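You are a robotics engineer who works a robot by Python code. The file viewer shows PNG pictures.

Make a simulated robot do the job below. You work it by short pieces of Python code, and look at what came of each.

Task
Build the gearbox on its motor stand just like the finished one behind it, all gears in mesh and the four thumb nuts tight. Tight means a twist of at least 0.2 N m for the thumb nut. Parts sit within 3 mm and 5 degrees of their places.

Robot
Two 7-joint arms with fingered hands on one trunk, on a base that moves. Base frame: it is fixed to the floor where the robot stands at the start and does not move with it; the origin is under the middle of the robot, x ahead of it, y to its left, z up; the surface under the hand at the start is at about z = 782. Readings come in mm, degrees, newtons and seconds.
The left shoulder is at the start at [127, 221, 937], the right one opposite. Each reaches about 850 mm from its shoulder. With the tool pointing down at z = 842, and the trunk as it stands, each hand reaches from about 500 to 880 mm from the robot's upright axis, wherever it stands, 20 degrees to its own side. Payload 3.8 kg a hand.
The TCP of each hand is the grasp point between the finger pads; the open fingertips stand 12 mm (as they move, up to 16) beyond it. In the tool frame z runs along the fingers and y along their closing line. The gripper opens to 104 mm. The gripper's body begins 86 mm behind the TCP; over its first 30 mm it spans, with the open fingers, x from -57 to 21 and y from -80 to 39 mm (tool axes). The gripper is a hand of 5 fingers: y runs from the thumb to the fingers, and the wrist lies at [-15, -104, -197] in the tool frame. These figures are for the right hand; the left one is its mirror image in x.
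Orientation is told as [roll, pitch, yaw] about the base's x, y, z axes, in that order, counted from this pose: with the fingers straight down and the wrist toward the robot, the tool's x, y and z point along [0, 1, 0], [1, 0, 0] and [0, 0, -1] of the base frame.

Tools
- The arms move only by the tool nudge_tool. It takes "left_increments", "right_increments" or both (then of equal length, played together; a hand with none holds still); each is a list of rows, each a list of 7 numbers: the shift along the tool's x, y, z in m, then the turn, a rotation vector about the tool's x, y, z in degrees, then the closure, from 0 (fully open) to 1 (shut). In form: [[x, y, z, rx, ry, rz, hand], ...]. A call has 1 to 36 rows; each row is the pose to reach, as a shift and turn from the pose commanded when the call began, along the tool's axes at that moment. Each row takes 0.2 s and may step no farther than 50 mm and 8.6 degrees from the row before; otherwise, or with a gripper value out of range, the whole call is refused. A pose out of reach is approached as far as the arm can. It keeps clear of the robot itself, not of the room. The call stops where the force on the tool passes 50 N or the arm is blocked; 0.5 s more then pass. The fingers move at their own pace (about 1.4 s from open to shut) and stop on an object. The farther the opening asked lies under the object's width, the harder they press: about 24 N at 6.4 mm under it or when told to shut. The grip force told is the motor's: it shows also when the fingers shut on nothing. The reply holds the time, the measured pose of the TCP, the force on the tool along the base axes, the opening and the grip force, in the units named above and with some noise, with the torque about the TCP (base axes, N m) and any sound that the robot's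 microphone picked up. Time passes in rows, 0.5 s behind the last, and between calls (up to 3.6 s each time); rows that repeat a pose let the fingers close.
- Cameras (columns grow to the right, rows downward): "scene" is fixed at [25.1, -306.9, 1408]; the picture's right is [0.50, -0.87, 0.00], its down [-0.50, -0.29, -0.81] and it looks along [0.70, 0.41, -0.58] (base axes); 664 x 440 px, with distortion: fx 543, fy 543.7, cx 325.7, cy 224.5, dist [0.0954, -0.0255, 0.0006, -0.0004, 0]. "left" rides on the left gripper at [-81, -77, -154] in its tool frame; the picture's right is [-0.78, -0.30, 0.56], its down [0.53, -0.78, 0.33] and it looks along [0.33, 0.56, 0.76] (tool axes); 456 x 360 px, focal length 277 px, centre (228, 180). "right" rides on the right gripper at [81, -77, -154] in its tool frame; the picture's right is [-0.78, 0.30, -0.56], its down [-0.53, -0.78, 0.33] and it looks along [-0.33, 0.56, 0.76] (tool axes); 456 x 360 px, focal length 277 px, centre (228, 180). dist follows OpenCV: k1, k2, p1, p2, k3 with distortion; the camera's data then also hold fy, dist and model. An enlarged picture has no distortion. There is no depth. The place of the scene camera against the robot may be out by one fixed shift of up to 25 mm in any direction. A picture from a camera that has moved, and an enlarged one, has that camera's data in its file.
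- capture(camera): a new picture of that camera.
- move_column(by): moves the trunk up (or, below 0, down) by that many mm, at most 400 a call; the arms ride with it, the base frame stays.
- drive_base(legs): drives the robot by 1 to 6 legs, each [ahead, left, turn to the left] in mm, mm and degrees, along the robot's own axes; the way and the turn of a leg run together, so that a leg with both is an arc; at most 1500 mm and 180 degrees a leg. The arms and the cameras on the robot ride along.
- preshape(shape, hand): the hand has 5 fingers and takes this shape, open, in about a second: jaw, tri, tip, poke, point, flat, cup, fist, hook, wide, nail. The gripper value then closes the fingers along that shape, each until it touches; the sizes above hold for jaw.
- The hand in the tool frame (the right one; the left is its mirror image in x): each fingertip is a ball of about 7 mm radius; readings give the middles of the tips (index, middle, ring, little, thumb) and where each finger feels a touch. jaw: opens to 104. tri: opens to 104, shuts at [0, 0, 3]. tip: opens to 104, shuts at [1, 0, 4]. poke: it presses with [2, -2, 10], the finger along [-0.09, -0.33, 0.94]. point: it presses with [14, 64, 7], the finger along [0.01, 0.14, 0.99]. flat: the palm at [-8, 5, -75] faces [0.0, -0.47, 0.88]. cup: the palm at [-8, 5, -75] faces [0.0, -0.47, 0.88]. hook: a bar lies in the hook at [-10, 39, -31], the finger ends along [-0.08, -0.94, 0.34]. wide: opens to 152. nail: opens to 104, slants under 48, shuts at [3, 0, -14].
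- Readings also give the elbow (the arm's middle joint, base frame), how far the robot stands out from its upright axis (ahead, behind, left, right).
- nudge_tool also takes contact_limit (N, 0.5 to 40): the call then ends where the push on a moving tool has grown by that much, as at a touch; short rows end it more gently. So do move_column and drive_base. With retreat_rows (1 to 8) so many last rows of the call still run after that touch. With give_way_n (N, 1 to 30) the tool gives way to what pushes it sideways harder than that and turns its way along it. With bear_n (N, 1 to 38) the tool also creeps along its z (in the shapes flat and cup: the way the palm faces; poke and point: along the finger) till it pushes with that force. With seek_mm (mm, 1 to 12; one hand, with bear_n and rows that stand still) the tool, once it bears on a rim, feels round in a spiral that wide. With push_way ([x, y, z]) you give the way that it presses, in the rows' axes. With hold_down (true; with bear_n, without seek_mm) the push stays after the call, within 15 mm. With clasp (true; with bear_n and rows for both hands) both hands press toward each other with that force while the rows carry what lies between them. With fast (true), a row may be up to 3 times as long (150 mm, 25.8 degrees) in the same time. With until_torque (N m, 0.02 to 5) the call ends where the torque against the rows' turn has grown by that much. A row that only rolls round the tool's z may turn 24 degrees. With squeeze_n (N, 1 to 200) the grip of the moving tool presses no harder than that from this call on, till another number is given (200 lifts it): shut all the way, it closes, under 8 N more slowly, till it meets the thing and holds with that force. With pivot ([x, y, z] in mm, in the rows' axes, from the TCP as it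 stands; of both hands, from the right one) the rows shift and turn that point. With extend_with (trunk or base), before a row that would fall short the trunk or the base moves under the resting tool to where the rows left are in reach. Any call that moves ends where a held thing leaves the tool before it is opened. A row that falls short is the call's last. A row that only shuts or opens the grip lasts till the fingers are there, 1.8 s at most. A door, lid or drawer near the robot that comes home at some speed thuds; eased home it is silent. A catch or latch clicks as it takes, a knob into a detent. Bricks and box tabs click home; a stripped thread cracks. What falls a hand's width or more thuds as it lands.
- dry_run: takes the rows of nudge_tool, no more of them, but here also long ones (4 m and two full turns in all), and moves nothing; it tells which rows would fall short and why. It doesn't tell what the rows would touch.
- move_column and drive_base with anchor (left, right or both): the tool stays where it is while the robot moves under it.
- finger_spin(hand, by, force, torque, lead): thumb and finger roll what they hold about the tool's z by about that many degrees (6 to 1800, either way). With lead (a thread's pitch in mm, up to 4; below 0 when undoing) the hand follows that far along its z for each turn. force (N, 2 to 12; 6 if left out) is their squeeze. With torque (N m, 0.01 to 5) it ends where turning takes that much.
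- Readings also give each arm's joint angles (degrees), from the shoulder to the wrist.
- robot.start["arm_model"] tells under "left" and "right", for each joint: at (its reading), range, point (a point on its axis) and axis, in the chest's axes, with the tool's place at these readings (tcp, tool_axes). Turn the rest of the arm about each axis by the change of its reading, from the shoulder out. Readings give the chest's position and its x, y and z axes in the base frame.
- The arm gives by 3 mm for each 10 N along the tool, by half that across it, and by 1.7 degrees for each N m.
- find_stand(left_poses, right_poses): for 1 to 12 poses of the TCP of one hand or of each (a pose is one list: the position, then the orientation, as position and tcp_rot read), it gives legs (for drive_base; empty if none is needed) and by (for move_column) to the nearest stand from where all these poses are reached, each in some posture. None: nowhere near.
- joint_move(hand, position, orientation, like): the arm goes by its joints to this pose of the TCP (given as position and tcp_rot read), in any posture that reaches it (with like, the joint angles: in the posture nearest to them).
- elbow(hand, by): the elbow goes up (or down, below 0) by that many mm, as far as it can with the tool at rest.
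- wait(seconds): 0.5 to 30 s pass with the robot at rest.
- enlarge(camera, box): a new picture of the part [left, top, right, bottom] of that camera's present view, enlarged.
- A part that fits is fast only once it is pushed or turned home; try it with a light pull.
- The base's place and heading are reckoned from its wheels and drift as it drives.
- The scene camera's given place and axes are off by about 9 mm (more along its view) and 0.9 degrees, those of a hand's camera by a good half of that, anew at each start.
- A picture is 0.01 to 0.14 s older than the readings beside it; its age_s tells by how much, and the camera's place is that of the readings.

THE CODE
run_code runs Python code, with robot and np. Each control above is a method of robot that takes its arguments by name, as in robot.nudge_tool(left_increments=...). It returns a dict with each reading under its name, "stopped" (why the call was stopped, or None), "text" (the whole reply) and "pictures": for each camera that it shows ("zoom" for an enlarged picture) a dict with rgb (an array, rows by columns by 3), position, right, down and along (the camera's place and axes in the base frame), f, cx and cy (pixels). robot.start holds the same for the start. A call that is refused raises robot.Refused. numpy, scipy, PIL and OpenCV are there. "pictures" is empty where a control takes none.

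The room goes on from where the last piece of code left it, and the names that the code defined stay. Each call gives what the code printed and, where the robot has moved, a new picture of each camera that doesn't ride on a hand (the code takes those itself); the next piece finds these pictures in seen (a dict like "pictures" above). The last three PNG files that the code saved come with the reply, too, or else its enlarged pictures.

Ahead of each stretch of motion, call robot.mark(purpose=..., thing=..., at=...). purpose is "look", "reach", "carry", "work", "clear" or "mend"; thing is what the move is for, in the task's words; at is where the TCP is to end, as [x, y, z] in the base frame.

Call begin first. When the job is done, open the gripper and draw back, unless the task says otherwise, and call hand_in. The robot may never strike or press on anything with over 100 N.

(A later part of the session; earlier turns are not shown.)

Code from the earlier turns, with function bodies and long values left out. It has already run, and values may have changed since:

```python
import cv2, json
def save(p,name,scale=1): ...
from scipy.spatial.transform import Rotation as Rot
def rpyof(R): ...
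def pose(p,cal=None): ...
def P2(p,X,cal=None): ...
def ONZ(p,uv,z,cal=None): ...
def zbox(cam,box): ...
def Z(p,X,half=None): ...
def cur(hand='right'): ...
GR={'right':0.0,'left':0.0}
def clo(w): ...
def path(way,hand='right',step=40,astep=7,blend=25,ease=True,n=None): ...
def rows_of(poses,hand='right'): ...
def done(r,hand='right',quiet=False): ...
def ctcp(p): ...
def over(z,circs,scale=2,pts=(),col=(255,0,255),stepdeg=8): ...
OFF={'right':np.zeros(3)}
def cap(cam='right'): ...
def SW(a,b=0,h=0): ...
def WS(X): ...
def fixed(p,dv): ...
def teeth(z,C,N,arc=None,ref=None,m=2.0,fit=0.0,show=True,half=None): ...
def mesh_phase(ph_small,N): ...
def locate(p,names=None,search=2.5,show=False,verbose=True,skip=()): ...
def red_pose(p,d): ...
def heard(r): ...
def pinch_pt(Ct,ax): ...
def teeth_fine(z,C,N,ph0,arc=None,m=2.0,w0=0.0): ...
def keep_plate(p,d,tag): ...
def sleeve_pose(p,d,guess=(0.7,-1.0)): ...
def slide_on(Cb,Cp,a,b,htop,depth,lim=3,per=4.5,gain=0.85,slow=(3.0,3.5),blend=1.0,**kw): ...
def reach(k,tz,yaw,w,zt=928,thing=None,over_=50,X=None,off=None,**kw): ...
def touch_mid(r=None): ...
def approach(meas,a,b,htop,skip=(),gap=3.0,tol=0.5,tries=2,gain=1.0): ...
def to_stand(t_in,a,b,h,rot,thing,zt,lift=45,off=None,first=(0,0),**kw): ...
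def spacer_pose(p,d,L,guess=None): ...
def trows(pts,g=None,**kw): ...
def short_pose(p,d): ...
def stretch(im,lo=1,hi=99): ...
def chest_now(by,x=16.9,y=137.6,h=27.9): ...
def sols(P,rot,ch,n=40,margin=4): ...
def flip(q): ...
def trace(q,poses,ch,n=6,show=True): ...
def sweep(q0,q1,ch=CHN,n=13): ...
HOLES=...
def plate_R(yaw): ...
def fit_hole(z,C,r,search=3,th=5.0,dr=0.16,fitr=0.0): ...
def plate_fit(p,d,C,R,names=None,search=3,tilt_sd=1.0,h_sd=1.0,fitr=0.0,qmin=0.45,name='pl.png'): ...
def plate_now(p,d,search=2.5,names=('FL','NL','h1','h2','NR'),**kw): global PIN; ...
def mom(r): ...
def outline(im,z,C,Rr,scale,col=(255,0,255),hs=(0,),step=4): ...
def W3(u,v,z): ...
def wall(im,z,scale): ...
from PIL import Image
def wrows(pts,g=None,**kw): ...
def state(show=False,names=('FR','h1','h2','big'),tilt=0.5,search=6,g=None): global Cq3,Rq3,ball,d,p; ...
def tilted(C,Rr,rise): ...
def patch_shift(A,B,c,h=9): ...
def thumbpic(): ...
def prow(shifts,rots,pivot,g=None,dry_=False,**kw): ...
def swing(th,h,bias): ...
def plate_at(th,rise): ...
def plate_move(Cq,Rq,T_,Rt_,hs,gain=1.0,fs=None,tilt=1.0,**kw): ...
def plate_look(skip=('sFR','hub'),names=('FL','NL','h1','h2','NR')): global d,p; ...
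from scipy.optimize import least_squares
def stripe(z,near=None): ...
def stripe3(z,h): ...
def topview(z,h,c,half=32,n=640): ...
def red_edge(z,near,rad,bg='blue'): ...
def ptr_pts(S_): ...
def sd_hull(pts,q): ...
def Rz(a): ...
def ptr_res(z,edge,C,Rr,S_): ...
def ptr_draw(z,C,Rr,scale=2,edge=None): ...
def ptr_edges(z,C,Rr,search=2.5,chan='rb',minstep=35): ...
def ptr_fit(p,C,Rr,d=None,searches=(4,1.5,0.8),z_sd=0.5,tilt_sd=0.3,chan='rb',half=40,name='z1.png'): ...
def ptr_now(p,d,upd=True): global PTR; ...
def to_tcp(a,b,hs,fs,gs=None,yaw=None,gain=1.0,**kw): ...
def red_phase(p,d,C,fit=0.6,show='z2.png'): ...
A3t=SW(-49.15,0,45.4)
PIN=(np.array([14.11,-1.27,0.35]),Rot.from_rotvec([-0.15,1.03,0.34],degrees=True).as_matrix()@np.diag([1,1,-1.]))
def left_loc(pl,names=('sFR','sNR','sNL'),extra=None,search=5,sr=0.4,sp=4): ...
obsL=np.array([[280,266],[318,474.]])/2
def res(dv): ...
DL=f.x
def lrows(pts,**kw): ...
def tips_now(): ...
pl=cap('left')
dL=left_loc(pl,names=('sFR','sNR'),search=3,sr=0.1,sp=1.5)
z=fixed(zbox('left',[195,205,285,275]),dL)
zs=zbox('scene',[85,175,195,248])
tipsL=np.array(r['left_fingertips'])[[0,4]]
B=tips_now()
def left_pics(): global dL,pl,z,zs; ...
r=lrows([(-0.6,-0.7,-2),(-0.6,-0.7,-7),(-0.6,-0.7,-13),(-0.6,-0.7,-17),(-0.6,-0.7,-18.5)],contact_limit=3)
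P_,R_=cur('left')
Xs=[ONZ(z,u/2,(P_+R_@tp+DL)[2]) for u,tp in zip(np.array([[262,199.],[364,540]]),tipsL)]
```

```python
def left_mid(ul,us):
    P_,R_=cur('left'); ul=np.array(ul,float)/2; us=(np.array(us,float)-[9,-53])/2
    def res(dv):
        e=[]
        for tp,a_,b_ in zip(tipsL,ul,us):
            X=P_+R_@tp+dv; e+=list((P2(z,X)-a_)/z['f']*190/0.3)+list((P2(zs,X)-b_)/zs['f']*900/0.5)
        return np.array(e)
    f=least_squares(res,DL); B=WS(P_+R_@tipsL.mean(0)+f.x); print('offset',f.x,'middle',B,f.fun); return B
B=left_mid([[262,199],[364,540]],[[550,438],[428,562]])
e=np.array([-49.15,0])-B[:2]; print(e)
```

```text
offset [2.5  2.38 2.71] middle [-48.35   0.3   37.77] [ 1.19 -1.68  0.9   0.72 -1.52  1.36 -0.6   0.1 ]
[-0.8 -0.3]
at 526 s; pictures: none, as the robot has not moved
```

```python
Rt=cur('left')[1]; v=(Rt.T@(SW(-0.8,-0.3,0)-SW(0,0,0))/1000).tolist()
r=robot.nudge_tool(left_increments=[v+[0,0,0,clo(14)],v+[0,0,0,1.0],v+[0,0,0,1.0]],squeeze_n=6); GR['left']=1.0; done(r,'left'); heard(r); print(r['left_fingertips'],r['right_gripper_force'])
t=r.get('left_touch'); ok=t and t[0] and t[4] and abs(t[0][1]-t[4][1])>3.5 and abs(t[0][0]-t[4][0])<3.5
print(ok)
if ok:
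    r=lrows([(0,0,-h_) for h_ in (0.6,1.2,1.8,2.4,3.0,3.6,4.2,4.8)],contact_limit=6); heard(r)
zs=zbox('scene',[85,175,195,248]); save(zs,'z2.png',2)
pl=cap('left'); save(zbox('left',[185,195,295,282]),'z1.png',2)
```

```text
t 527.5 P [501.7, 351.0, 884.1] rot [0.2, 0.0, 17.7] F [0.1, 0.4, 0.8] M [0.02, -0.04, 0.03] w 3.5 g 5.9 stop None ["left joints allow a turn about the tool's z of: [150.0, -120.0]"] {'left_mean force': [0.24, 0.08, 0.26], 'left_touch': [[-0.1, 2.5, 3.9], None, None, None, [-0.3, -3.0, 2.5]], "left joints allow a turn about the tool's z of": [150.0, -120.0]}
['right_mean force: [0.03, -0.09, -0.97]']
[[-0.7, 8.3, 3.8], [8.7, -3.8, -51.0], [25.3, -7.3, -59.0], [35.8, -8.0, -64.7], [0.0, -9.6, 2.2]] 6.9
True
t 530.0 P [501.8, 349.0, 884.2] rot [0.2, 0.0, 17.7] F [-0.8, 1.0, 2.9] M [0.01, 0.0, 0.0] w 2.8 g 6.1 stop stopped in row 8 (left hand): the force on the tool changed by as much as was asked; the commanded pose now lies on the row's line, as far along as the tool got ["left joints allow a turn about the tool's z of: [150.0, -120.0]", 'heard: snap', "stopped in row 8 (left hand): the force on the tool changed by as much as was asked; the commanded pose now lies on the row's line, as far along as the tool got"] {'left_touch': [[-2.1, 2.1, 3.6], None, None, None, [0.0, -4.0, 3.5]], "left joints allow a turn about the tool's z of": [150.0, -120.0]}
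['heard: snap', 'stopped in row 8 (left hand): the force on the tool changed by as much as was asked; the c']
at 530 s; pictures: scene, z2.png, z1.png
```

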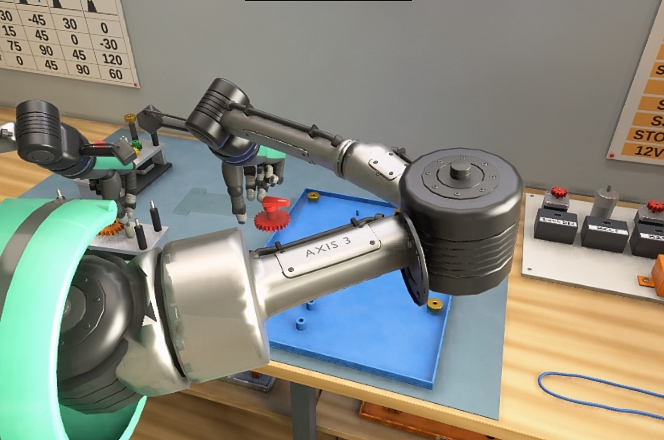

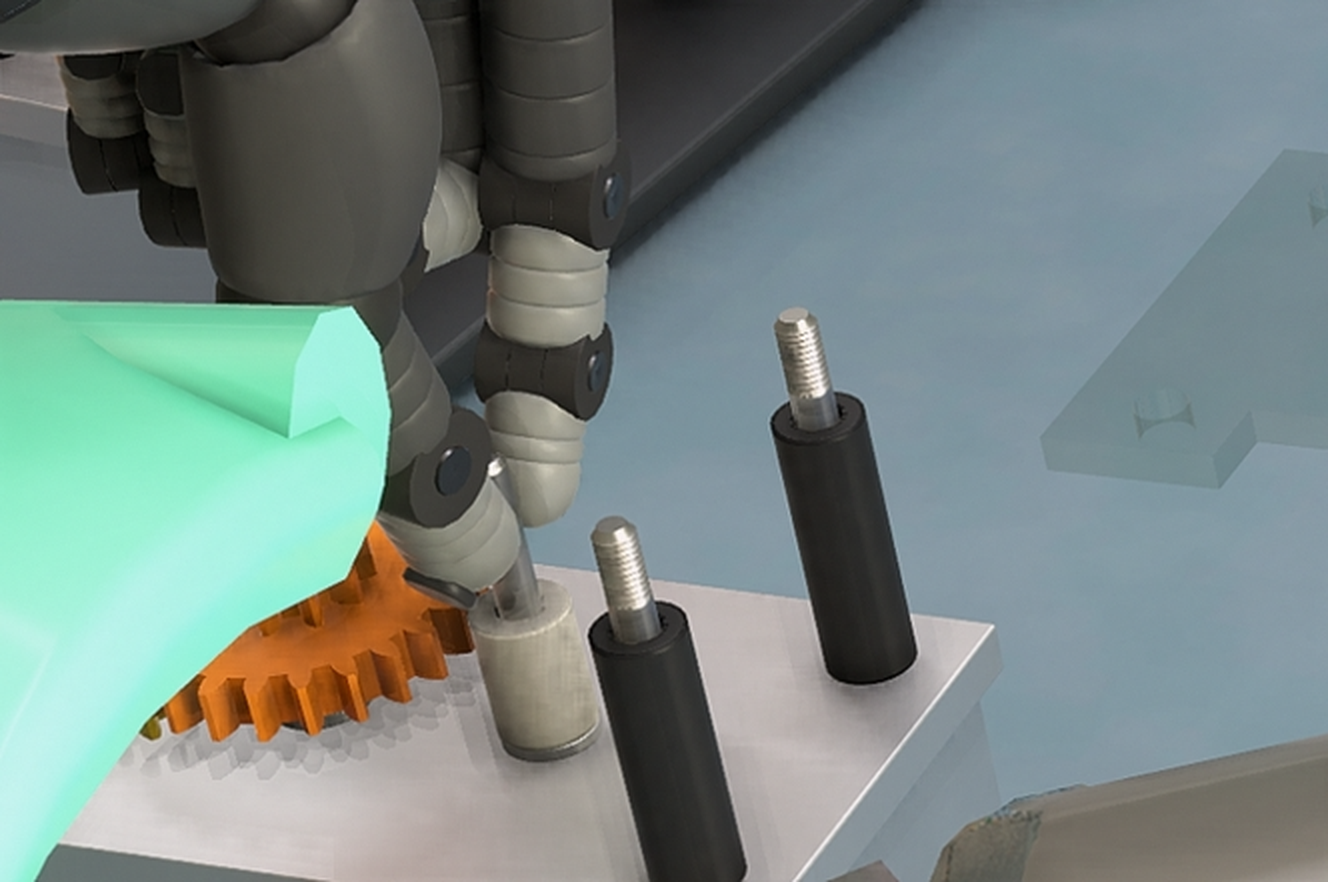

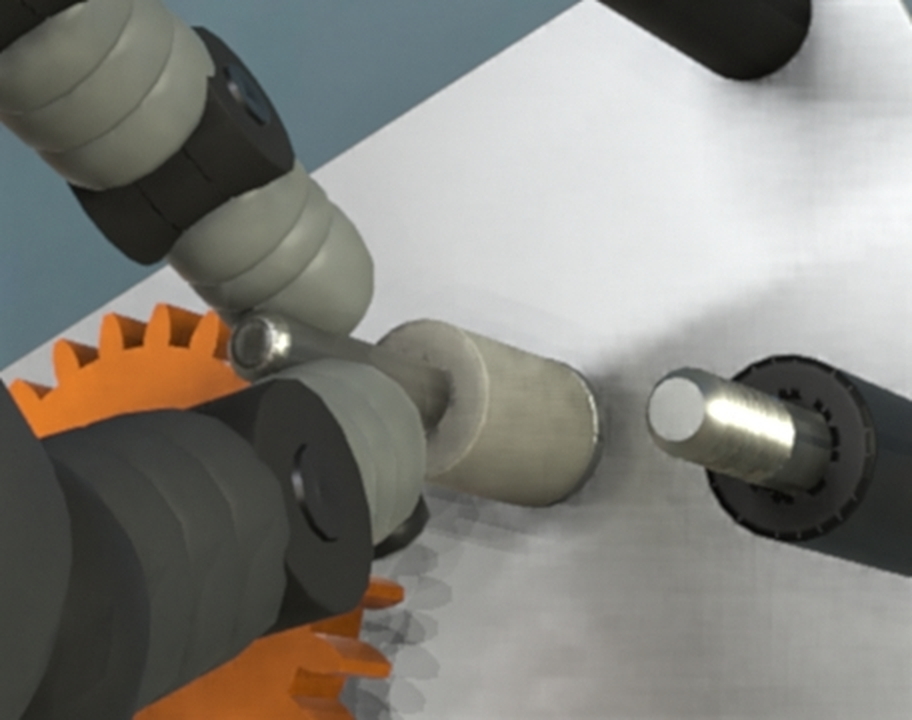

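```python
robot.mark(purpose="clear",thing="axle 3",at=[330,590,1030])
GR['left']=clo(24)
r=lrows([(0,0,0),(0,0,0),(0,0,0),(0,0,4),(0,0,14),(0,0,30),(0,0,44)],squeeze_n=200); heard(r); print(r['right_gripper_force'],r['right_touch'])
pr=cap('right'); o_=plate_now(pr,np.zeros(6),search=3); o_=plate_now(pr,np.zeros(6),search=1.2)
ph,c=red_phase(pr,np.zeros(6),o_[0]+o_[1]@[-49.17,0,-18.1],fit=1.2); print('gear in plate',o_[1].T@(c-o_[0]),'phase rel. plate',ph-(np.degrees(np.arctan2(o_[1][1,1],o_[1][0,1]))-17.5))
```

```text
t 532.9 P [502.8, 350.7, 927.3] rot [0.2, 0.0, 17.7] F [0.0, -0.1, 0.5] M [0.0, -0.02, 0.02] w 25.3 g 0.2 stop None ["left joints allow a turn about the tool's z of: [150.0, -120.0]"] {"left joints allow a turn about the tool's z of": [150.0, -120.0]}
[]
7.1 [[8.3, 22.1, 4.0], [-9.3, 22.8, 4.6], None, None, [0.0, -26.3, 3.3]]
plate moved [ 0.27  0.47 -0.96 -2.47 -0.95 -1.25] {'FL': 0.04, 'NL': 0.06, 'h1': 0.02, 'h2': 0.07, 'NR': 0.02} yaw 17.07 slope along a -2.36 b 0.57
in tool [14.13 -1.68  0.91] turn [-0.62 -2.37  0.66]
plate moved [-0.01  0.    0.01 -0.01  0.05  0.01] {'FL': 0.05, 'NL': 0.06, 'h1': 0.01, 'h2': 0.07, 'NR': 0.02} yaw 17.08 slope along a -2.36 b 0.52
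in tool [14.13 -1.69  0.91] turn [-0.56 -2.36  0.64]
26 n 103 centre [-303.41   -4.38   74.2 ] phase 2.27 half widths {np.float64(-1.0): np.float64(1.55), np.float64(-0.5): np.float64(1.46), np.float64(0.0): np.float64(1.33), np.float64(0.5): np.float64(1.2), np.float64(1.0): np.float64(1.02)} mad 0.039
gear in plate [-48.41  -0.67 -18.06] phase rel. plate 2.6859182279823086
at 533 s; pictures: scene, pl.png, z2.png
```

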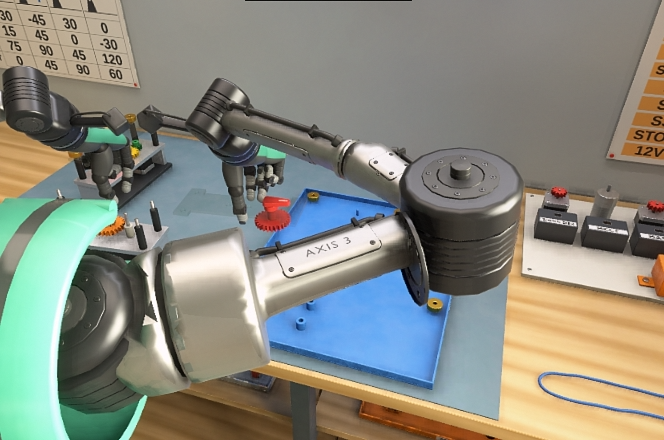

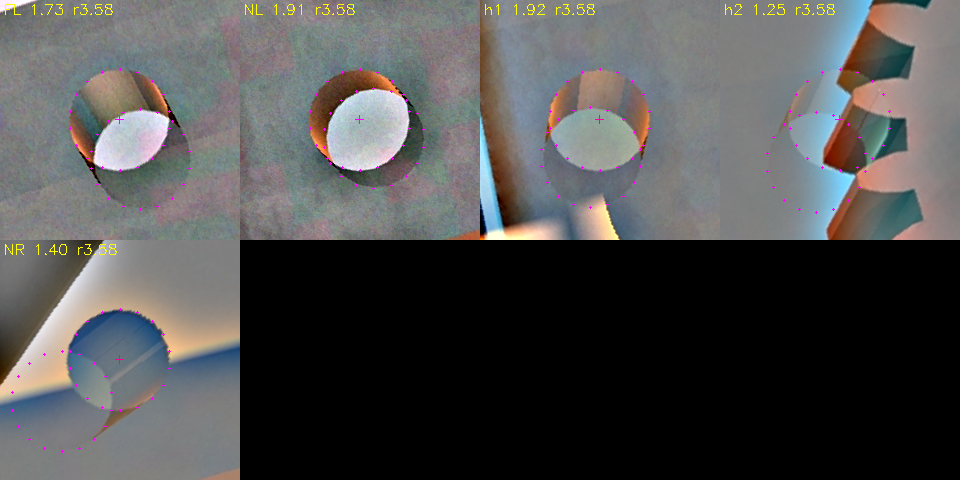

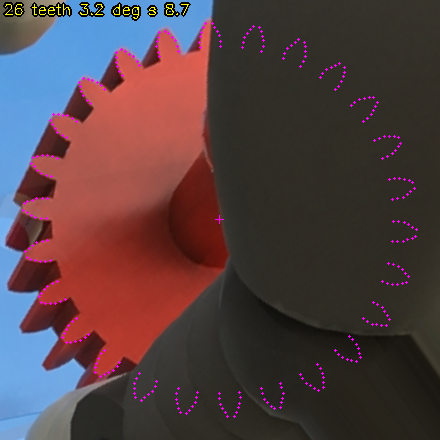

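```python
Rdes=plate_R(17.5)@Rot.from_rotvec([0,0.3,0],degrees=True).as_matrix()@PIN[1].T
# keep the reading/camera turn offset
Rcam=ctcp(pr)[1]; Rcmd=Rdes@Rcam.T@cur('right')[1]; print(rpyof(Rcmd))
Tn=SW(0,0,95)-Rdes@PIN[0]+np.array([-0.9,-2.5,-0.6]); print(Tn)
robot.mark(purpose="carry",thing="clear plate with red gear and pointer",at=(Tn-[0,0,50]).tolist())
psL=path([([470,400,965],None,clo(50)),([300,600,1035],[0,0,27],0.0)],'left',step=34,blend=30)
psR=path([(Tn,Rcmd)],'right',n=len(psL)-1); psR=[(cur('right')[0],cur('right')[1],1.0)]*2+psR; psL+=[psL[-1]]
rl,rr_=rows_of(psL,'left'),rows_of(psR,'right'); print(len(rl),len(rr_))
print(robot.dry_run(left_increments=rl,right_increments=rr_)['text'][:200])
r=robot.nudge_tool(left_increments=rl,right_increments=rr_,squeeze_n=8); GR['left']=0.0; done(r); heard(r)
p=cap(); d=locate(p,skip=('hub','sFR'),search=4,show=False); print(OFF)
out=plate_now(p,d,search=3); out=plate_now(p,d,search=1.2); Cq,Rq=out[:2]
print({k:np.round(WS(Cq+Rq@[a,b,-5])-[a,b,0],2).tolist() for k,((a,b),r_) in HOLES.items() if k in('FL','NL','FR','NR','big')})
ph,c=red_phase(p,d,Cq+Rq@[-49.17,0,-18.1],fit=1.0); print('gear in plate',Rq.T@(c-Cq))
z=fixed(Z(p,SW(-13.12,0,30),half=30),d); pho,co,t=teeth(z,SW(-13.12,0,30),10,arc=(-130,100),fit=0.6); Image.fromarray(t).save('z1.png')
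pho,co=teeth_fine(z,co,10,pho,arc=(-130,100)); print('needed red phase',mesh_phase(pho,26))
```

```text
[ 2.06  0.31 17.63]
[493.72 383.37 940.42]
14 14
every row is in reach
left fingertips at the last pose, as now bent (base frame): [[318.0, 609.0, 1031.0], [293.0, 607.0, 1082.0], [283.0, 620.0, 1090.0], [276.0, 630.0, 1097.0], [283.0, 591.0, 1032.0
t 536.1 P [494.8, 384.4, 938.8] rot [2.1, 0.4, 17.5] F [0.4, 0.2, -0.7] M [-0.01, -0.01, 0.0] w 43.9 g 7.8 stop None ["left joints allow a turn about the tool's z of: [190.0, -140.0]", "right joints allow a turn about the tool's z of: [120.0, -180.0]"] {'right_touch': [[9.5, 24.2, 4.3], [-7.7, 23.7, 3.8], None, None, [1.2, -26.1, 2.8]], "right joints allow a turn about the tool's z of": [120.0, -180.0]}
[]
locate [-0.02  0.04  0.02  1.69  0.11 -0.22] {'sFL': 0.01, 'sNL': 0.01}
{'right': array([-1.1 , -1.64, -0.51])}
plate moved [ 0.29  0.52  0.47  1.31  1.39 -0.1 ] {'FL': 0.06, 'NL': 0.06, 'h1': 0.05, 'h2': 0.08, 'NR': 0.04} yaw 17.34 slope along a 1.46 b -0.96
in tool [14.56 -1.26  0.45] turn [ 0.36 -0.69  0.75]
plate moved [ 0.   -0.02 -0.    0.03  0.05  0.01] {'FL': 0.05, 'NL': 0.06, 'h1': 0.02, 'h2': 0.06, 'NR': 0.02} yaw 17.35 slope along a 1.51 b -0.99
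in tool [14.54 -1.26  0.45] turn [ 0.4  -0.65  0.75]
{'FL': [0.21, 1.89, 90.57], 'NL': [0.34, 1.9, 91.47], 'FR': [0.27, 1.36, 86.1], 'NR': [0.4, 1.37, 87.0], 'big': [0.32, 1.48, 87.49]}
26 n 103 centre [-48.65   2.57  74.4 ] phase 4.93 half widths {np.float64(-1.0): np.float64(1.42), np.float64(-0.5): np.float64(1.34), np.float64(0.0): np.float64(1.17), np.float64(0.5): np.float64(1.0), np.float64(1.0): np.float64(0.77)} mad 0.052
gear in plate [-49.31   1.32 -18.07]
10 n 52 centre [-12.63  -0.17  30.  ] phase 31.42 half widths {np.float64(-1.0): np.float64(1.32), np.float64(-0.5): np.float64(1.35), np.float64(0.0): np.float64(1.25), np.float64(0.5): np.float64(1.08), np.float64(1.0): np.float64(0.87)} mad 0.015
needed red phase 5.223272321170825
at 536 s; pictures: scene, pl.png, z2.png, z1.png
```

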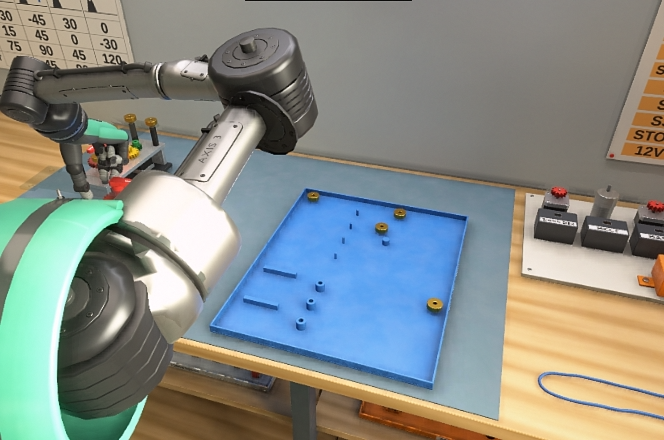

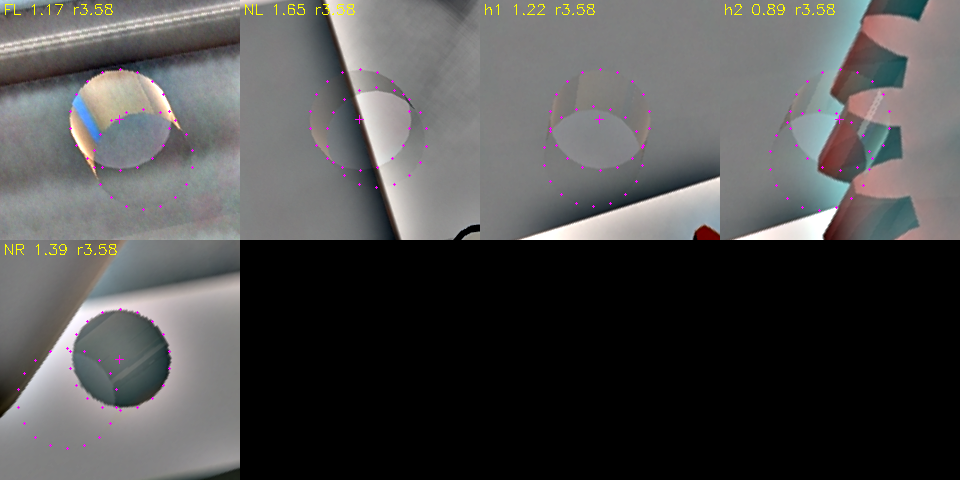

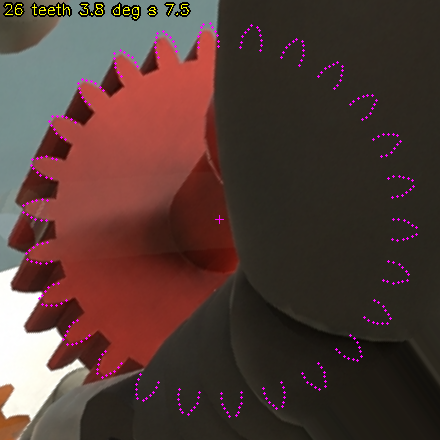

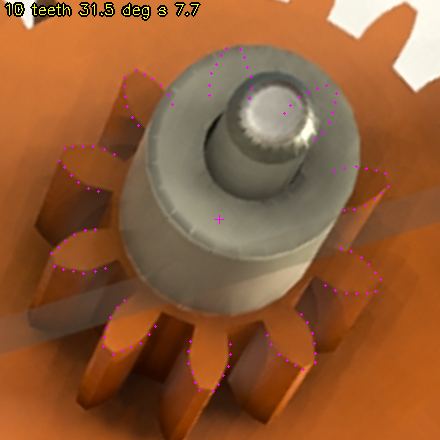

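```python
r=plate_move(*out,hs=[87,83.5,79.5,75.5,73,71.8],fs=[0.4,0.8,1],gain=0.9,tilt=0.95,contact_limit=2); heard(r)
def unit_look(names=('FL','NL','h1','h2','NR')):
    global p,d
    p=cap(); d=locate(p,skip=('hub','sFR'),search=4)
    out=plate_now(p,d,search=2,names=names); out=plate_now(p,d,search=1.0,names=names); Cq,Rq=out[:2]
    print({k:np.round(WS(Cq+Rq@[a,b,-5])-[a,b,0],2).tolist() for k,((a,b),r_) in HOLES.items() if k in('FL','NL','FR','NR','big')})
    ph,c=red_phase(p,d,Cq+Rq@[-49.17,0,-18.1],fit=0.8); print('gear in plate',Rq.T@(c-Cq))
    return out,ph,c
out,ph,c=unit_look()
z=fixed(Z(p,SW(-42,0,50),half=45),d); Image.fromarray(over(z,[(A3t,2.0),(c,23.5),(c,27.7),(c,7.5),(c-[0,0,8.3],27.7)],stepdeg=5)).save('z1.png')
```

```text
fix [-1.32 -0.7   0.  ] [-1.08 -1.33  0.15]
t 537.6 P [492.9, 381.6, 922.1] rot [0.8, -0.4, 17.7] F [-1.1, -0.8, -0.7] M [0.01, -0.01, 0.01] w 43.2 g 8.4 stop None ["right joints allow a turn about the tool's z of: [120.0, -180.0]"] {'right_touch': [[8.8, 22.8, 3.4], [-8.0, 22.6, 4.2], None, None, [0.4, -27.2, 3.1]], "right joints allow a turn about the tool's z of": [120.0, -180.0]}
[]
locate [-0.02 -0.   -0.   -0.11  0.68 -0.01] {'sFL': 0.0, 'sNL': 0.0}
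plate moved [-0.1  -0.27 -0.23  0.22 -0.52  0.42] {'FL': 0.04, 'NL': 0.01, 'h1': 0.02, 'h2': 0.07, 'NR': 0.04} yaw 17.73 slope along a 0.09 b 0.24
in tool [14.31 -1.44  0.68] turn [-0.16 -0.6   0.32]
plate moved [ 0.04  0.03 -0.02 -0.01 -0.03  0.01] {'FL': 0.04, 'NL': 0.01, 'h1': 0.02, 'h2': 0.09, 'NR': 0.04} yaw 17.73 slope along a 0.07 b 0.27
in tool [14.32 -1.39  0.7 ] turn [-0.19 -0.62  0.32]
{'FL': [-1.16, -0.71, 73.11], 'NL': [-1.37, -0.71, 72.86], 'FR': [-1.16, -0.02, 72.9], 'NR': [-1.37, -0.02, 72.66], 'big': [-1.26, -0.16, 72.82]}
26 n 110 centre [-50.45   0.2   59.72] phase 3.99 half widths {np.float64(-1.0): np.float64(1.51), np.float64(-0.5): np.float64(1.41), np.float64(0.0): np.float64(1.3), np.float64(0.5): np.float64(1.15), np.float64(1.0): np.float64(0.97)} mad 0.033
gear in plate [-49.2   0.3 -18.1]
at 538 s; pictures: scene, pl.png, z2.png, z1.png
```

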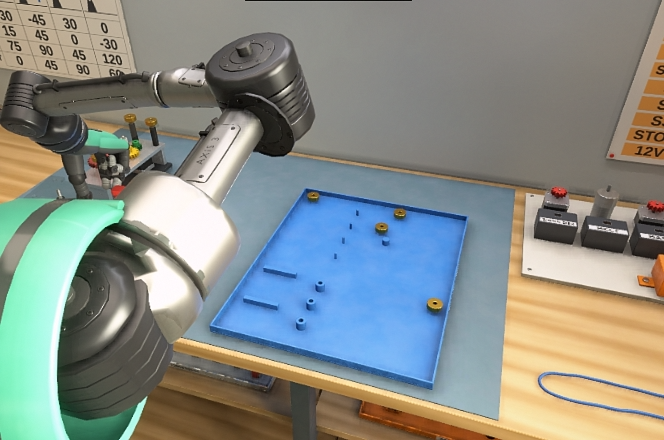

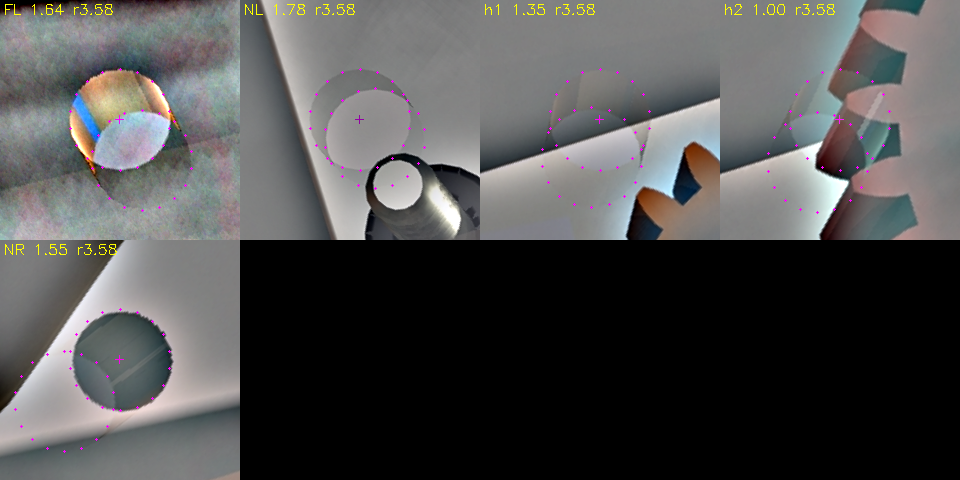

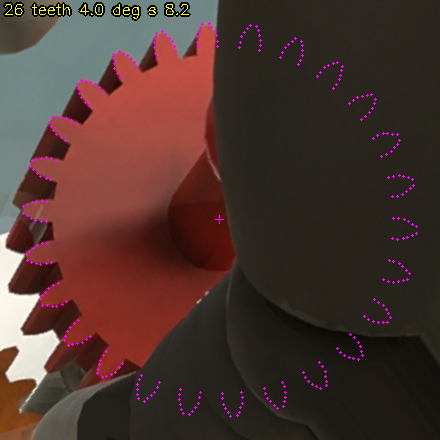

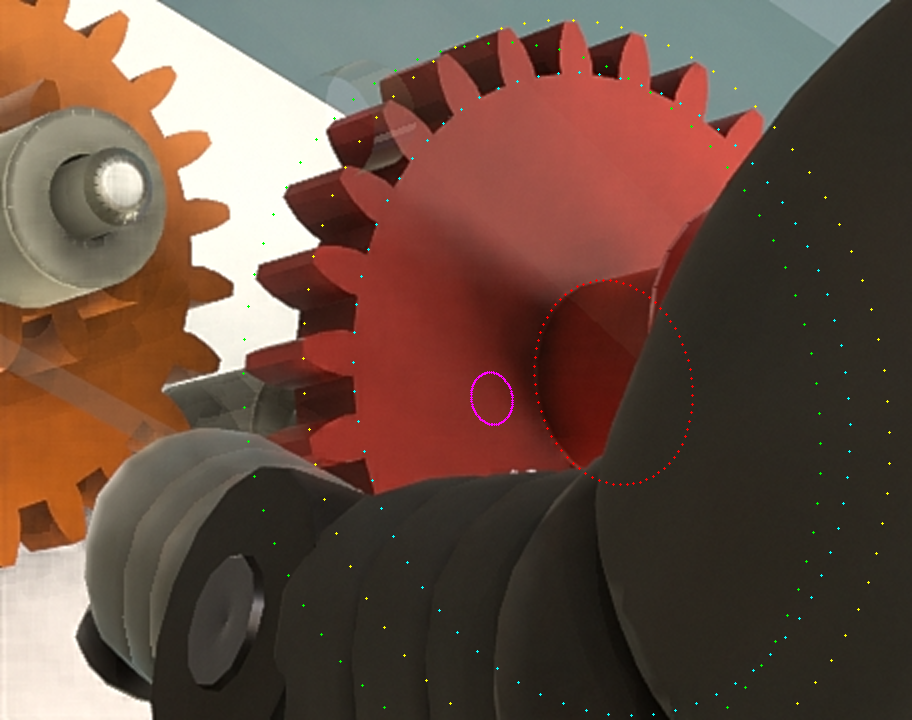

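```python
r=plate_move(*out,hs=[72.5,71.2,69.8,68.6],fs=[1],gain=0.85,tilt=0.6,contact_limit=2); heard(r)
out,ph,c=unit_look()
```

```text
fix [-0.03  1.12  0.  ] [-0.09  0.14 -0.2 ]
t 538.8 P [492.4, 383.2, 919.5] rot [0.8, -0.3, 17.5] F [-0.2, 0.7, -0.7] M [0.02, -0.01, -0.01] w 43.2 g 8.1 stop None ["right joints allow a turn about the tool's z of: [120.0, -180.0]"] {'right_touch': [[8.7, 22.4, 4.3], [-8.3, 22.6, 3.7], None, None, [1.4, -26.7, 2.8]], "right joints allow a turn about the tool's z of": [120.0, -180.0]}
[]
locate [-0.04  0.05  0.02  0.77 -0.58 -0.1 ] {'sFL': 0.03, 'sNL': 0.03, 'sNR': 0.01}
plate moved [-0.03 -0.01  0.06  0.05  0.21  0.05] {'FL': 0.08, 'NL': 0.02, 'h1': 0.06, 'h2': 0.13, 'NR': 0.07} yaw 17.79 slope along a 0.25 b 0.19
in tool [14.32 -1.43  0.64] turn [-0.   -0.5   0.27]
plate moved [ 0.02  0.   -0.02 -0.01 -0.03 -0.02] {'FL': 0.08, 'NL': 0.02, 'h1': 0.06, 'h2': 0.09, 'NR': 0.07} yaw 17.77 slope along a 0.22 b 0.21
in tool [14.32 -1.41  0.66] turn [-0.02 -0.53  0.29]
{'FL': [0.24, -0.1, 69.8], 'NL': [-0.0, -0.1, 69.61], 'FR': [0.25, 0.7, 69.13], 'NR': [0.0, 0.7, 68.94], 'big': [0.12, 0.53, 69.18]}
26 n 109 centre [-49.09   0.95  56.08] phase 3.94 half widths {np.float64(-1.0): np.float64(1.51), np.float64(-0.5): np.float64(1.41), np.float64(0.0): np.float64(1.31), np.float64(0.5): np.float64(1.13), np.float64(1.0): np.float64(0.94)} mad 0.033
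gear in plate [-49.27   0.36 -18.1 ]
at 539 s; pictures: scene, pl.png, z2.png
```

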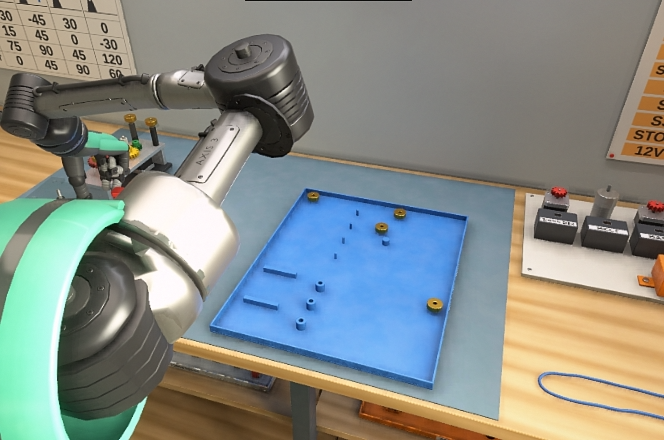

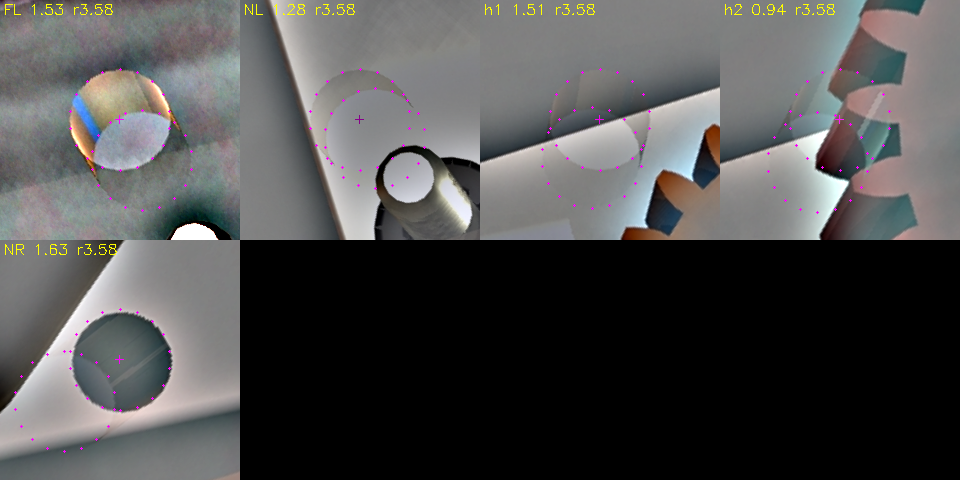

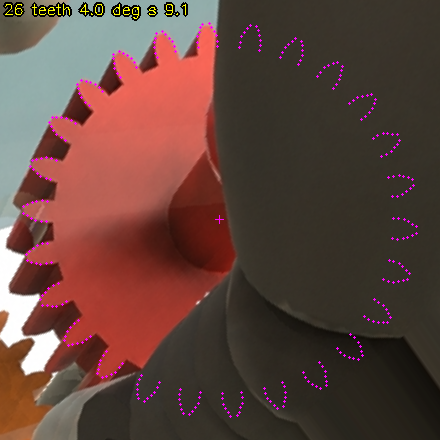

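```python
Cq,Rq,T_,Rt_=out
r=plate_move(Cq+(SW(0,0.15,0)-SW(0,0,0)),Rq,T_,Rt_,hs=[69.1,68.2,67.2,66.2,65.2,64.2,63,61.8],fs=[1],gain=1.0,tilt=0.3,contact_limit=2); heard(r)
out,ph,c=unit_look()
```

```text
fix [-0.39 -0.25  0.  ] [-0.08  0.04 -0.27]
t 540.8 P [492.9, 383.9, 910.8] rot [0.8, -0.3, 17.5] F [-0.5, -0.1, -1.3] M [0.04, -0.01, -0.02] w 43.2 g 7.5 stop None ["right joints allow a turn about the tool's z of: [120.0, -180.0]"] {'right_touch': [[9.0, 22.8, 3.9], [-8.8, 22.8, 3.8], None, None, [0.8, -26.7, 3.0]], "right joints allow a turn about the tool's z of": [120.0, -180.0]}
[]
locate [-0.59  0.1  -0.4   2.54 -2.72 -0.82] {'sFL': 0.06, 'sNL': 0.06, 'sNR': 0.02}
plate moved [-0.04 -0.07 -0.07 -0.09 -0.33 -0.07] {'FL': 0.06, 'NL': 0.04, 'h1': 0.08, 'h2': 0.09, 'NR': 0.03} yaw 17.69 slope along a -0.45 b -0.12
in tool [14.27 -1.47  0.74] turn [-0.31 -0.71  0.36]
plate moved [-0.04  0.01  0.05  0.02 -0.1   0.  ] {'FL': 0.04, 'NL': 0.01, 'h1': 0.12, 'h2': 0.02, 'NR': 0.03} yaw 17.69 slope along a -0.46 b -0.02
in tool [14.29 -1.5   0.69] turn [-0.41 -0.72  0.36]
{'FL': [0.35, -1.05, 62.05], 'NL': [0.18, -1.05, 62.07], 'FR': [0.36, -0.5, 63.41], 'NR': [0.19, -0.5, 63.43], 'big': [0.27, -0.61, 63.13]}
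26 n 105 centre [-48.95  -0.27  50.03] phase 3.24 half widths {np.float64(-1.0): np.float64(1.5), np.float64(-0.5): np.float64(1.41), np.float64(0.0): np.float64(1.3), np.float64(0.5): np.float64(1.13), np.float64(1.0): np.float64(0.95)} mad 0.030
gear in plate [-49.11   0.35 -18.1 ]
at 541 s; pictures: scene, pl.png, z2.png
```

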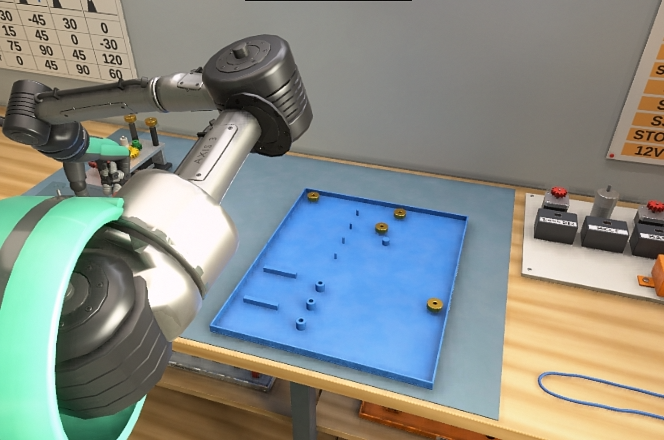

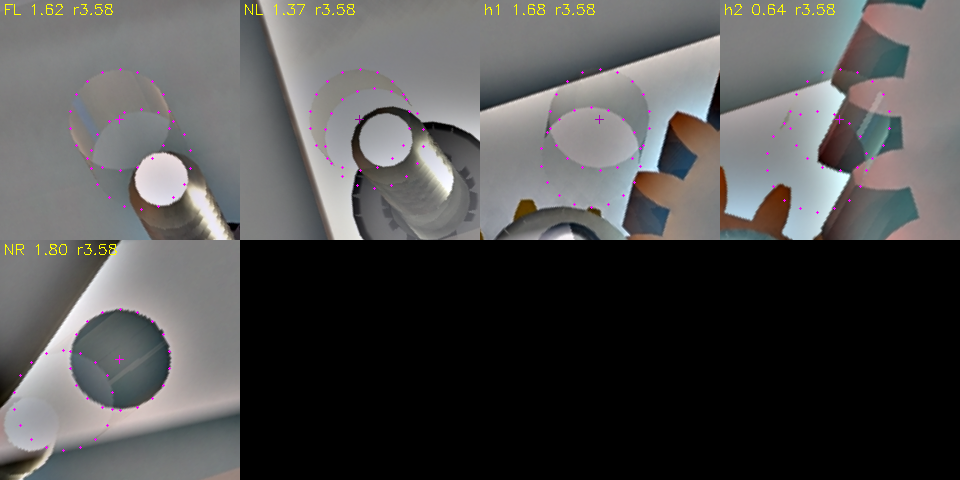

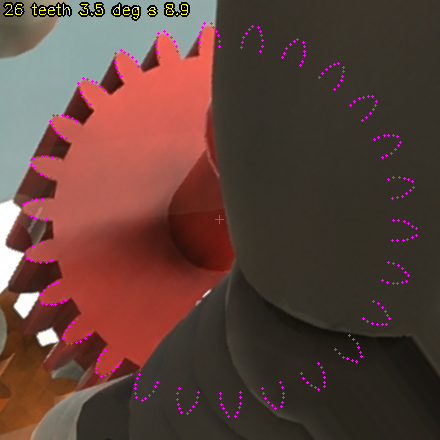

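```python
d=locate(p,skip=('hub','sFR'),search=4,show=True)
d=locate(p,skip=('hub','sFR','sNR'),search=4)
z=fixed(Z(p,SW(-85,-26,57.35)),d); Image.fromarray(over(z,[(SW(-85,-26,57.35),2.0)],stepdeg=15)).save('z1.png')
out=plate_now(p,d,search=1.0); Cq,Rq=out[:2]
print({k:np.round(WS(Cq+Rq@[a,b,-5])-[a,b,0],2).tolist() for k,((a,b),r_) in HOLES.items() if k in('FL','NL','FR','NR','big')})
ph,c=red_phase(p,d,Cq+Rq@[-49.17,0,-18.1],fit=0.8); print('gear in plate',Rq.T@(c-Cq))
import os; os.remove('pl.png')
```

```text
locate [-0.59  0.1  -0.4   2.54 -2.72 -0.82] {'sFL': 0.06, 'sNL': 0.06, 'sNR': 0.02}
locate [-0.04  0.06  0.07  1.98 -0.53  0.45] {'sFL': 0.03, 'sNL': 0.02}
plate moved [0.01 0.02 0.01 0.02 0.33 0.04] {'FL': 0.04, 'NL': 0.01, 'h1': 0.1, 'h2': 0.07, 'NR': 0.03} yaw 17.68 slope along a 0.12 b 0.23
in tool [14.3  -1.48  0.68] turn [-0.1  -0.61  0.32]
{'FL': [0.48, -0.69, 61.22], 'NL': [0.32, -0.69, 61.02], 'FR': [0.48, -0.15, 60.87], 'NR': [0.32, -0.15, 60.66], 'big': [0.4, -0.26, 60.84]}
26 n 106 centre [-49.06   0.41  47.74] phase 3.32 half widths {np.float64(-1.0): np.float64(1.53), np.float64(-0.5): np.float64(1.43), np.float64(0.0): np.float64(1.33), np.float64(0.5): np.float64(1.18), np.float64(1.0): np.float64(0.96)} mad 0.041
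gear in plate [-49.49   0.62 -18.1 ]
at 541 s; pictures: loc.png, z1.png, z2.png
```

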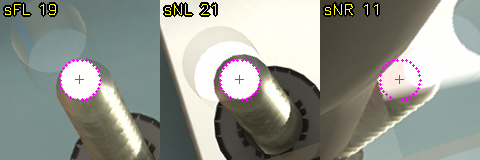

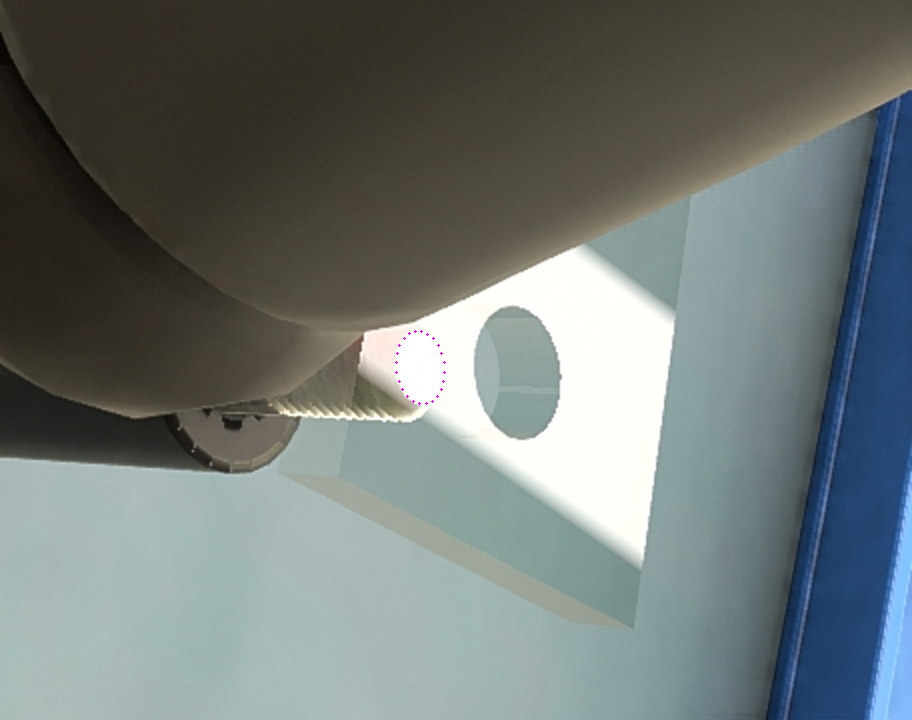

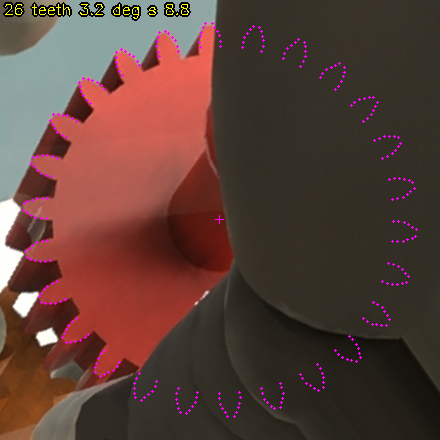

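```python
r=plate_move(*out,hs=[60.7,59.8,58.8,57.8,56.8,55.8,54.6,53.4],fs=[1],gain=0.8,tilt=0.0,contact_limit=2); heard(r)
def unit_look(names=('FL','NL','h1','h2','NR'),skip=('hub','sFR','sNR')):
    global p,d
    p=cap(); d=locate(p,skip=skip,search=4)
    out=plate_now(p,d,search=1.2,names=names); Cq,Rq=out[:2]
    print({k:np.round(WS(Cq+Rq@[a,b,-5])-[a,b,0],2).tolist() for k,((a,b),r_) in HOLES.items() if k in('FL','NL','FR','NR','big')})
    ph,c=red_phase(p,d,Cq+Rq@[-49.17,0,-18.1],fit=0.8); print('gear in plate',Rq.T@(c-Cq))
    return out,ph,c
out,ph,c=unit_look(names=('FL','NL','h1','h2'))
z=fixed(Z(p,SW(-25,0,32),half=32),d); save(z,'z1.png',2)
```

```text
fix [ 0.42 -0.2   0.  ] [-0.    0.   -0.15]
t 542.9 P [492.7, 381.7, 902.6] rot [0.5, -0.4, 17.2] F [0.4, -0.3, -0.8] M [-0.01, -0.04, 0.0] w 43.2 g 7.9 stop None ["right joints allow a turn about the tool's z of: [120.0, -180.0]"] {'right_touch': [[9.3, 23.2, 4.3], [-8.2, 24.0, 3.4], None, None, [0.7, -26.4, 2.6]], "right joints allow a turn about the tool's z of": [120.0, -180.0]}
[]
locate [-0.05 -0.    0.01 -0.66  1.09  0.3 ] {'sFL': 0.01, 'sNL': 0.01}
plate moved [-0.01  0.05 -0.03 -0.   -0.05 -0.02] {'FL': 0.01, 'NL': 0.01, 'h1': 0.02, 'h2': 0.02} yaw 17.37 slope along a -0.23 b 0.33
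in tool [14.35 -1.48  0.71] turn [-0.14 -0.62  0.34]
{'FL': [-0.65, 0.25, 52.08], 'NL': [-0.54, 0.25, 51.78], 'FR': [-0.65, -0.13, 52.77], 'NR': [-0.54, -0.13, 52.47], 'big': [-0.59, -0.05, 52.47]}
26 n 105 centre [-49.28  -0.    39.38] phase 3.10 half widths {np.float64(-1.0): np.float64(1.5), np.float64(-0.5): np.float64(1.41), np.float64(0.0): np.float64(1.3), np.float64(0.5): np.float64(1.13), np.float64(1.0): np.float64(0.92)} mad 0.029
gear in plate [-48.63  -0.03 -18.1 ]
at 543 s; pictures: scene, pl.png, z2.png, z1.png
```

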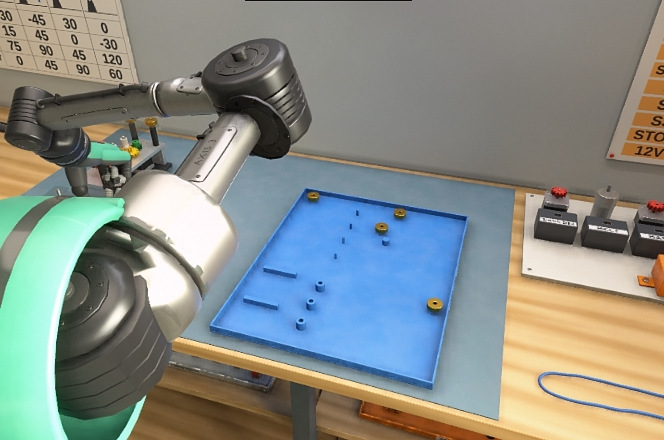

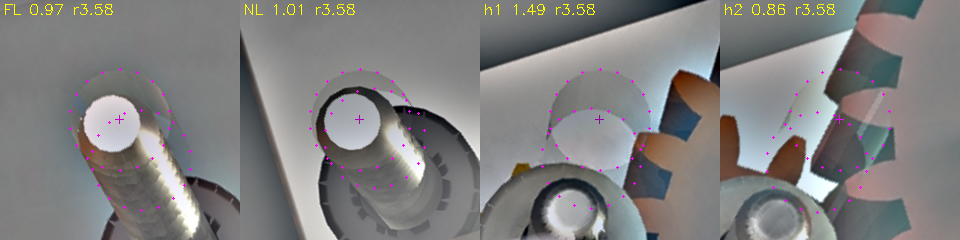

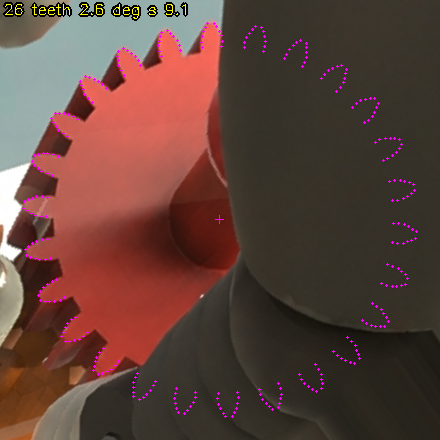

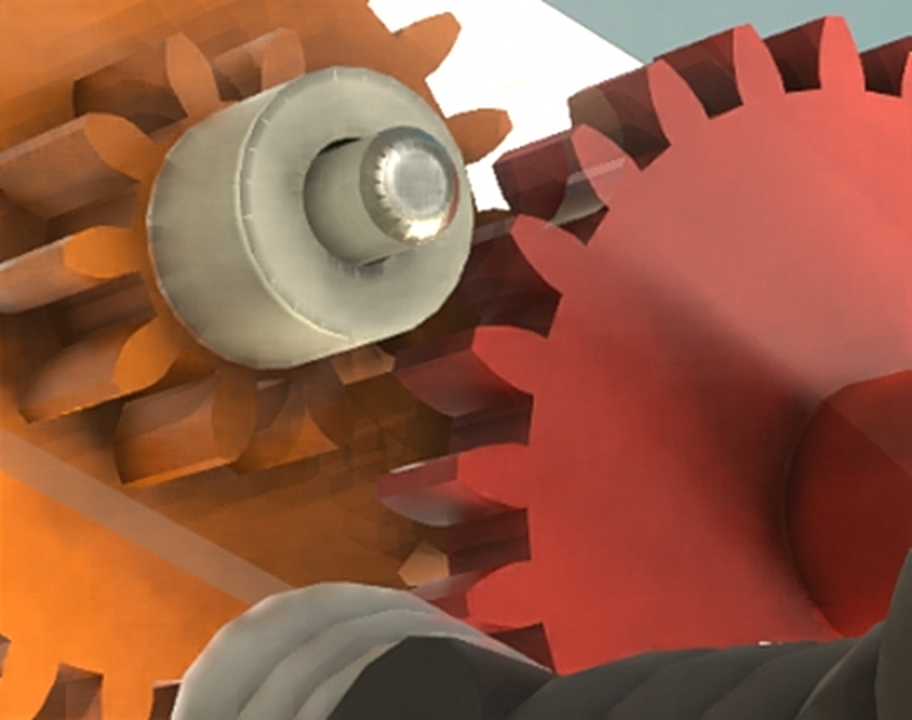

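```python
r=plate_move(*out,hs=[52.2,51.4,50.6,49.8,49,48.2,47.3],fs=[1],gain=0.7,tilt=0.0,contact_limit=2); heard(r)
out,ph,c=unit_look(names=('FL','NL','h1','h2'))
z=fixed(Z(p,SW(-25,0,32),half=32),d); save(z,'z1.png',2)
```

```text
fix [-0.16  0.38  0.  ] [0.   0.   0.09]
t 544.5 P [492.6, 384.2, 900.0] rot [0.5, -0.4, 17.2] F [-0.3, -0.4, -0.4] M [0.01, 0.0, 0.0] w 43.2 g 7.6 stop None ["right joints allow a turn about the tool's z of: [120.0, -180.0]"] {'right_touch': [[9.2, 22.8, 3.8], [-8.6, 23.3, 4.0], None, None, [-0.2, -26.8, 2.9]], "right joints allow a turn about the tool's z of": [120.0, -180.0]}
[]
locate [-0.1   0.07  0.11  1.53 -0.12  1.18] {'sFL': 0.04, 'sNL': 0.04}
plate moved [-0.14 -0.13  0.06 -0.98  2.39  0.08] {'FL': 0.01, 'NL': 0.01, 'h1': 0.1, 'h2': 0.05} yaw 17.48 slope along a -0.44 b -2.31
in tool [14.27 -1.65  0.65] turn [ 2.44 -0.83  0.26]
{'FL': [0.65, -0.53, 46.6], 'NL': [0.68, -0.49, 48.69], 'FR': [0.66, -0.55, 47.9], 'NR': [0.68, -0.51, 50.0], 'big': [0.67, -0.52, 48.67]}
26 n 104 centre [-48.69   0.03  35.59] phase 3.42 half widths {np.float64(-1.0): np.float64(1.47), np.float64(-0.5): np.float64(1.39), np.float64(0.0): np.float64(1.27), np.float64(0.5): np.float64(1.08), np.float64(1.0): np.float64(0.86)} mad 0.031
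gear in plate [-49.26   1.08 -18.06]
at 545 s; pictures: scene, pl.png, z2.png, z1.png
```

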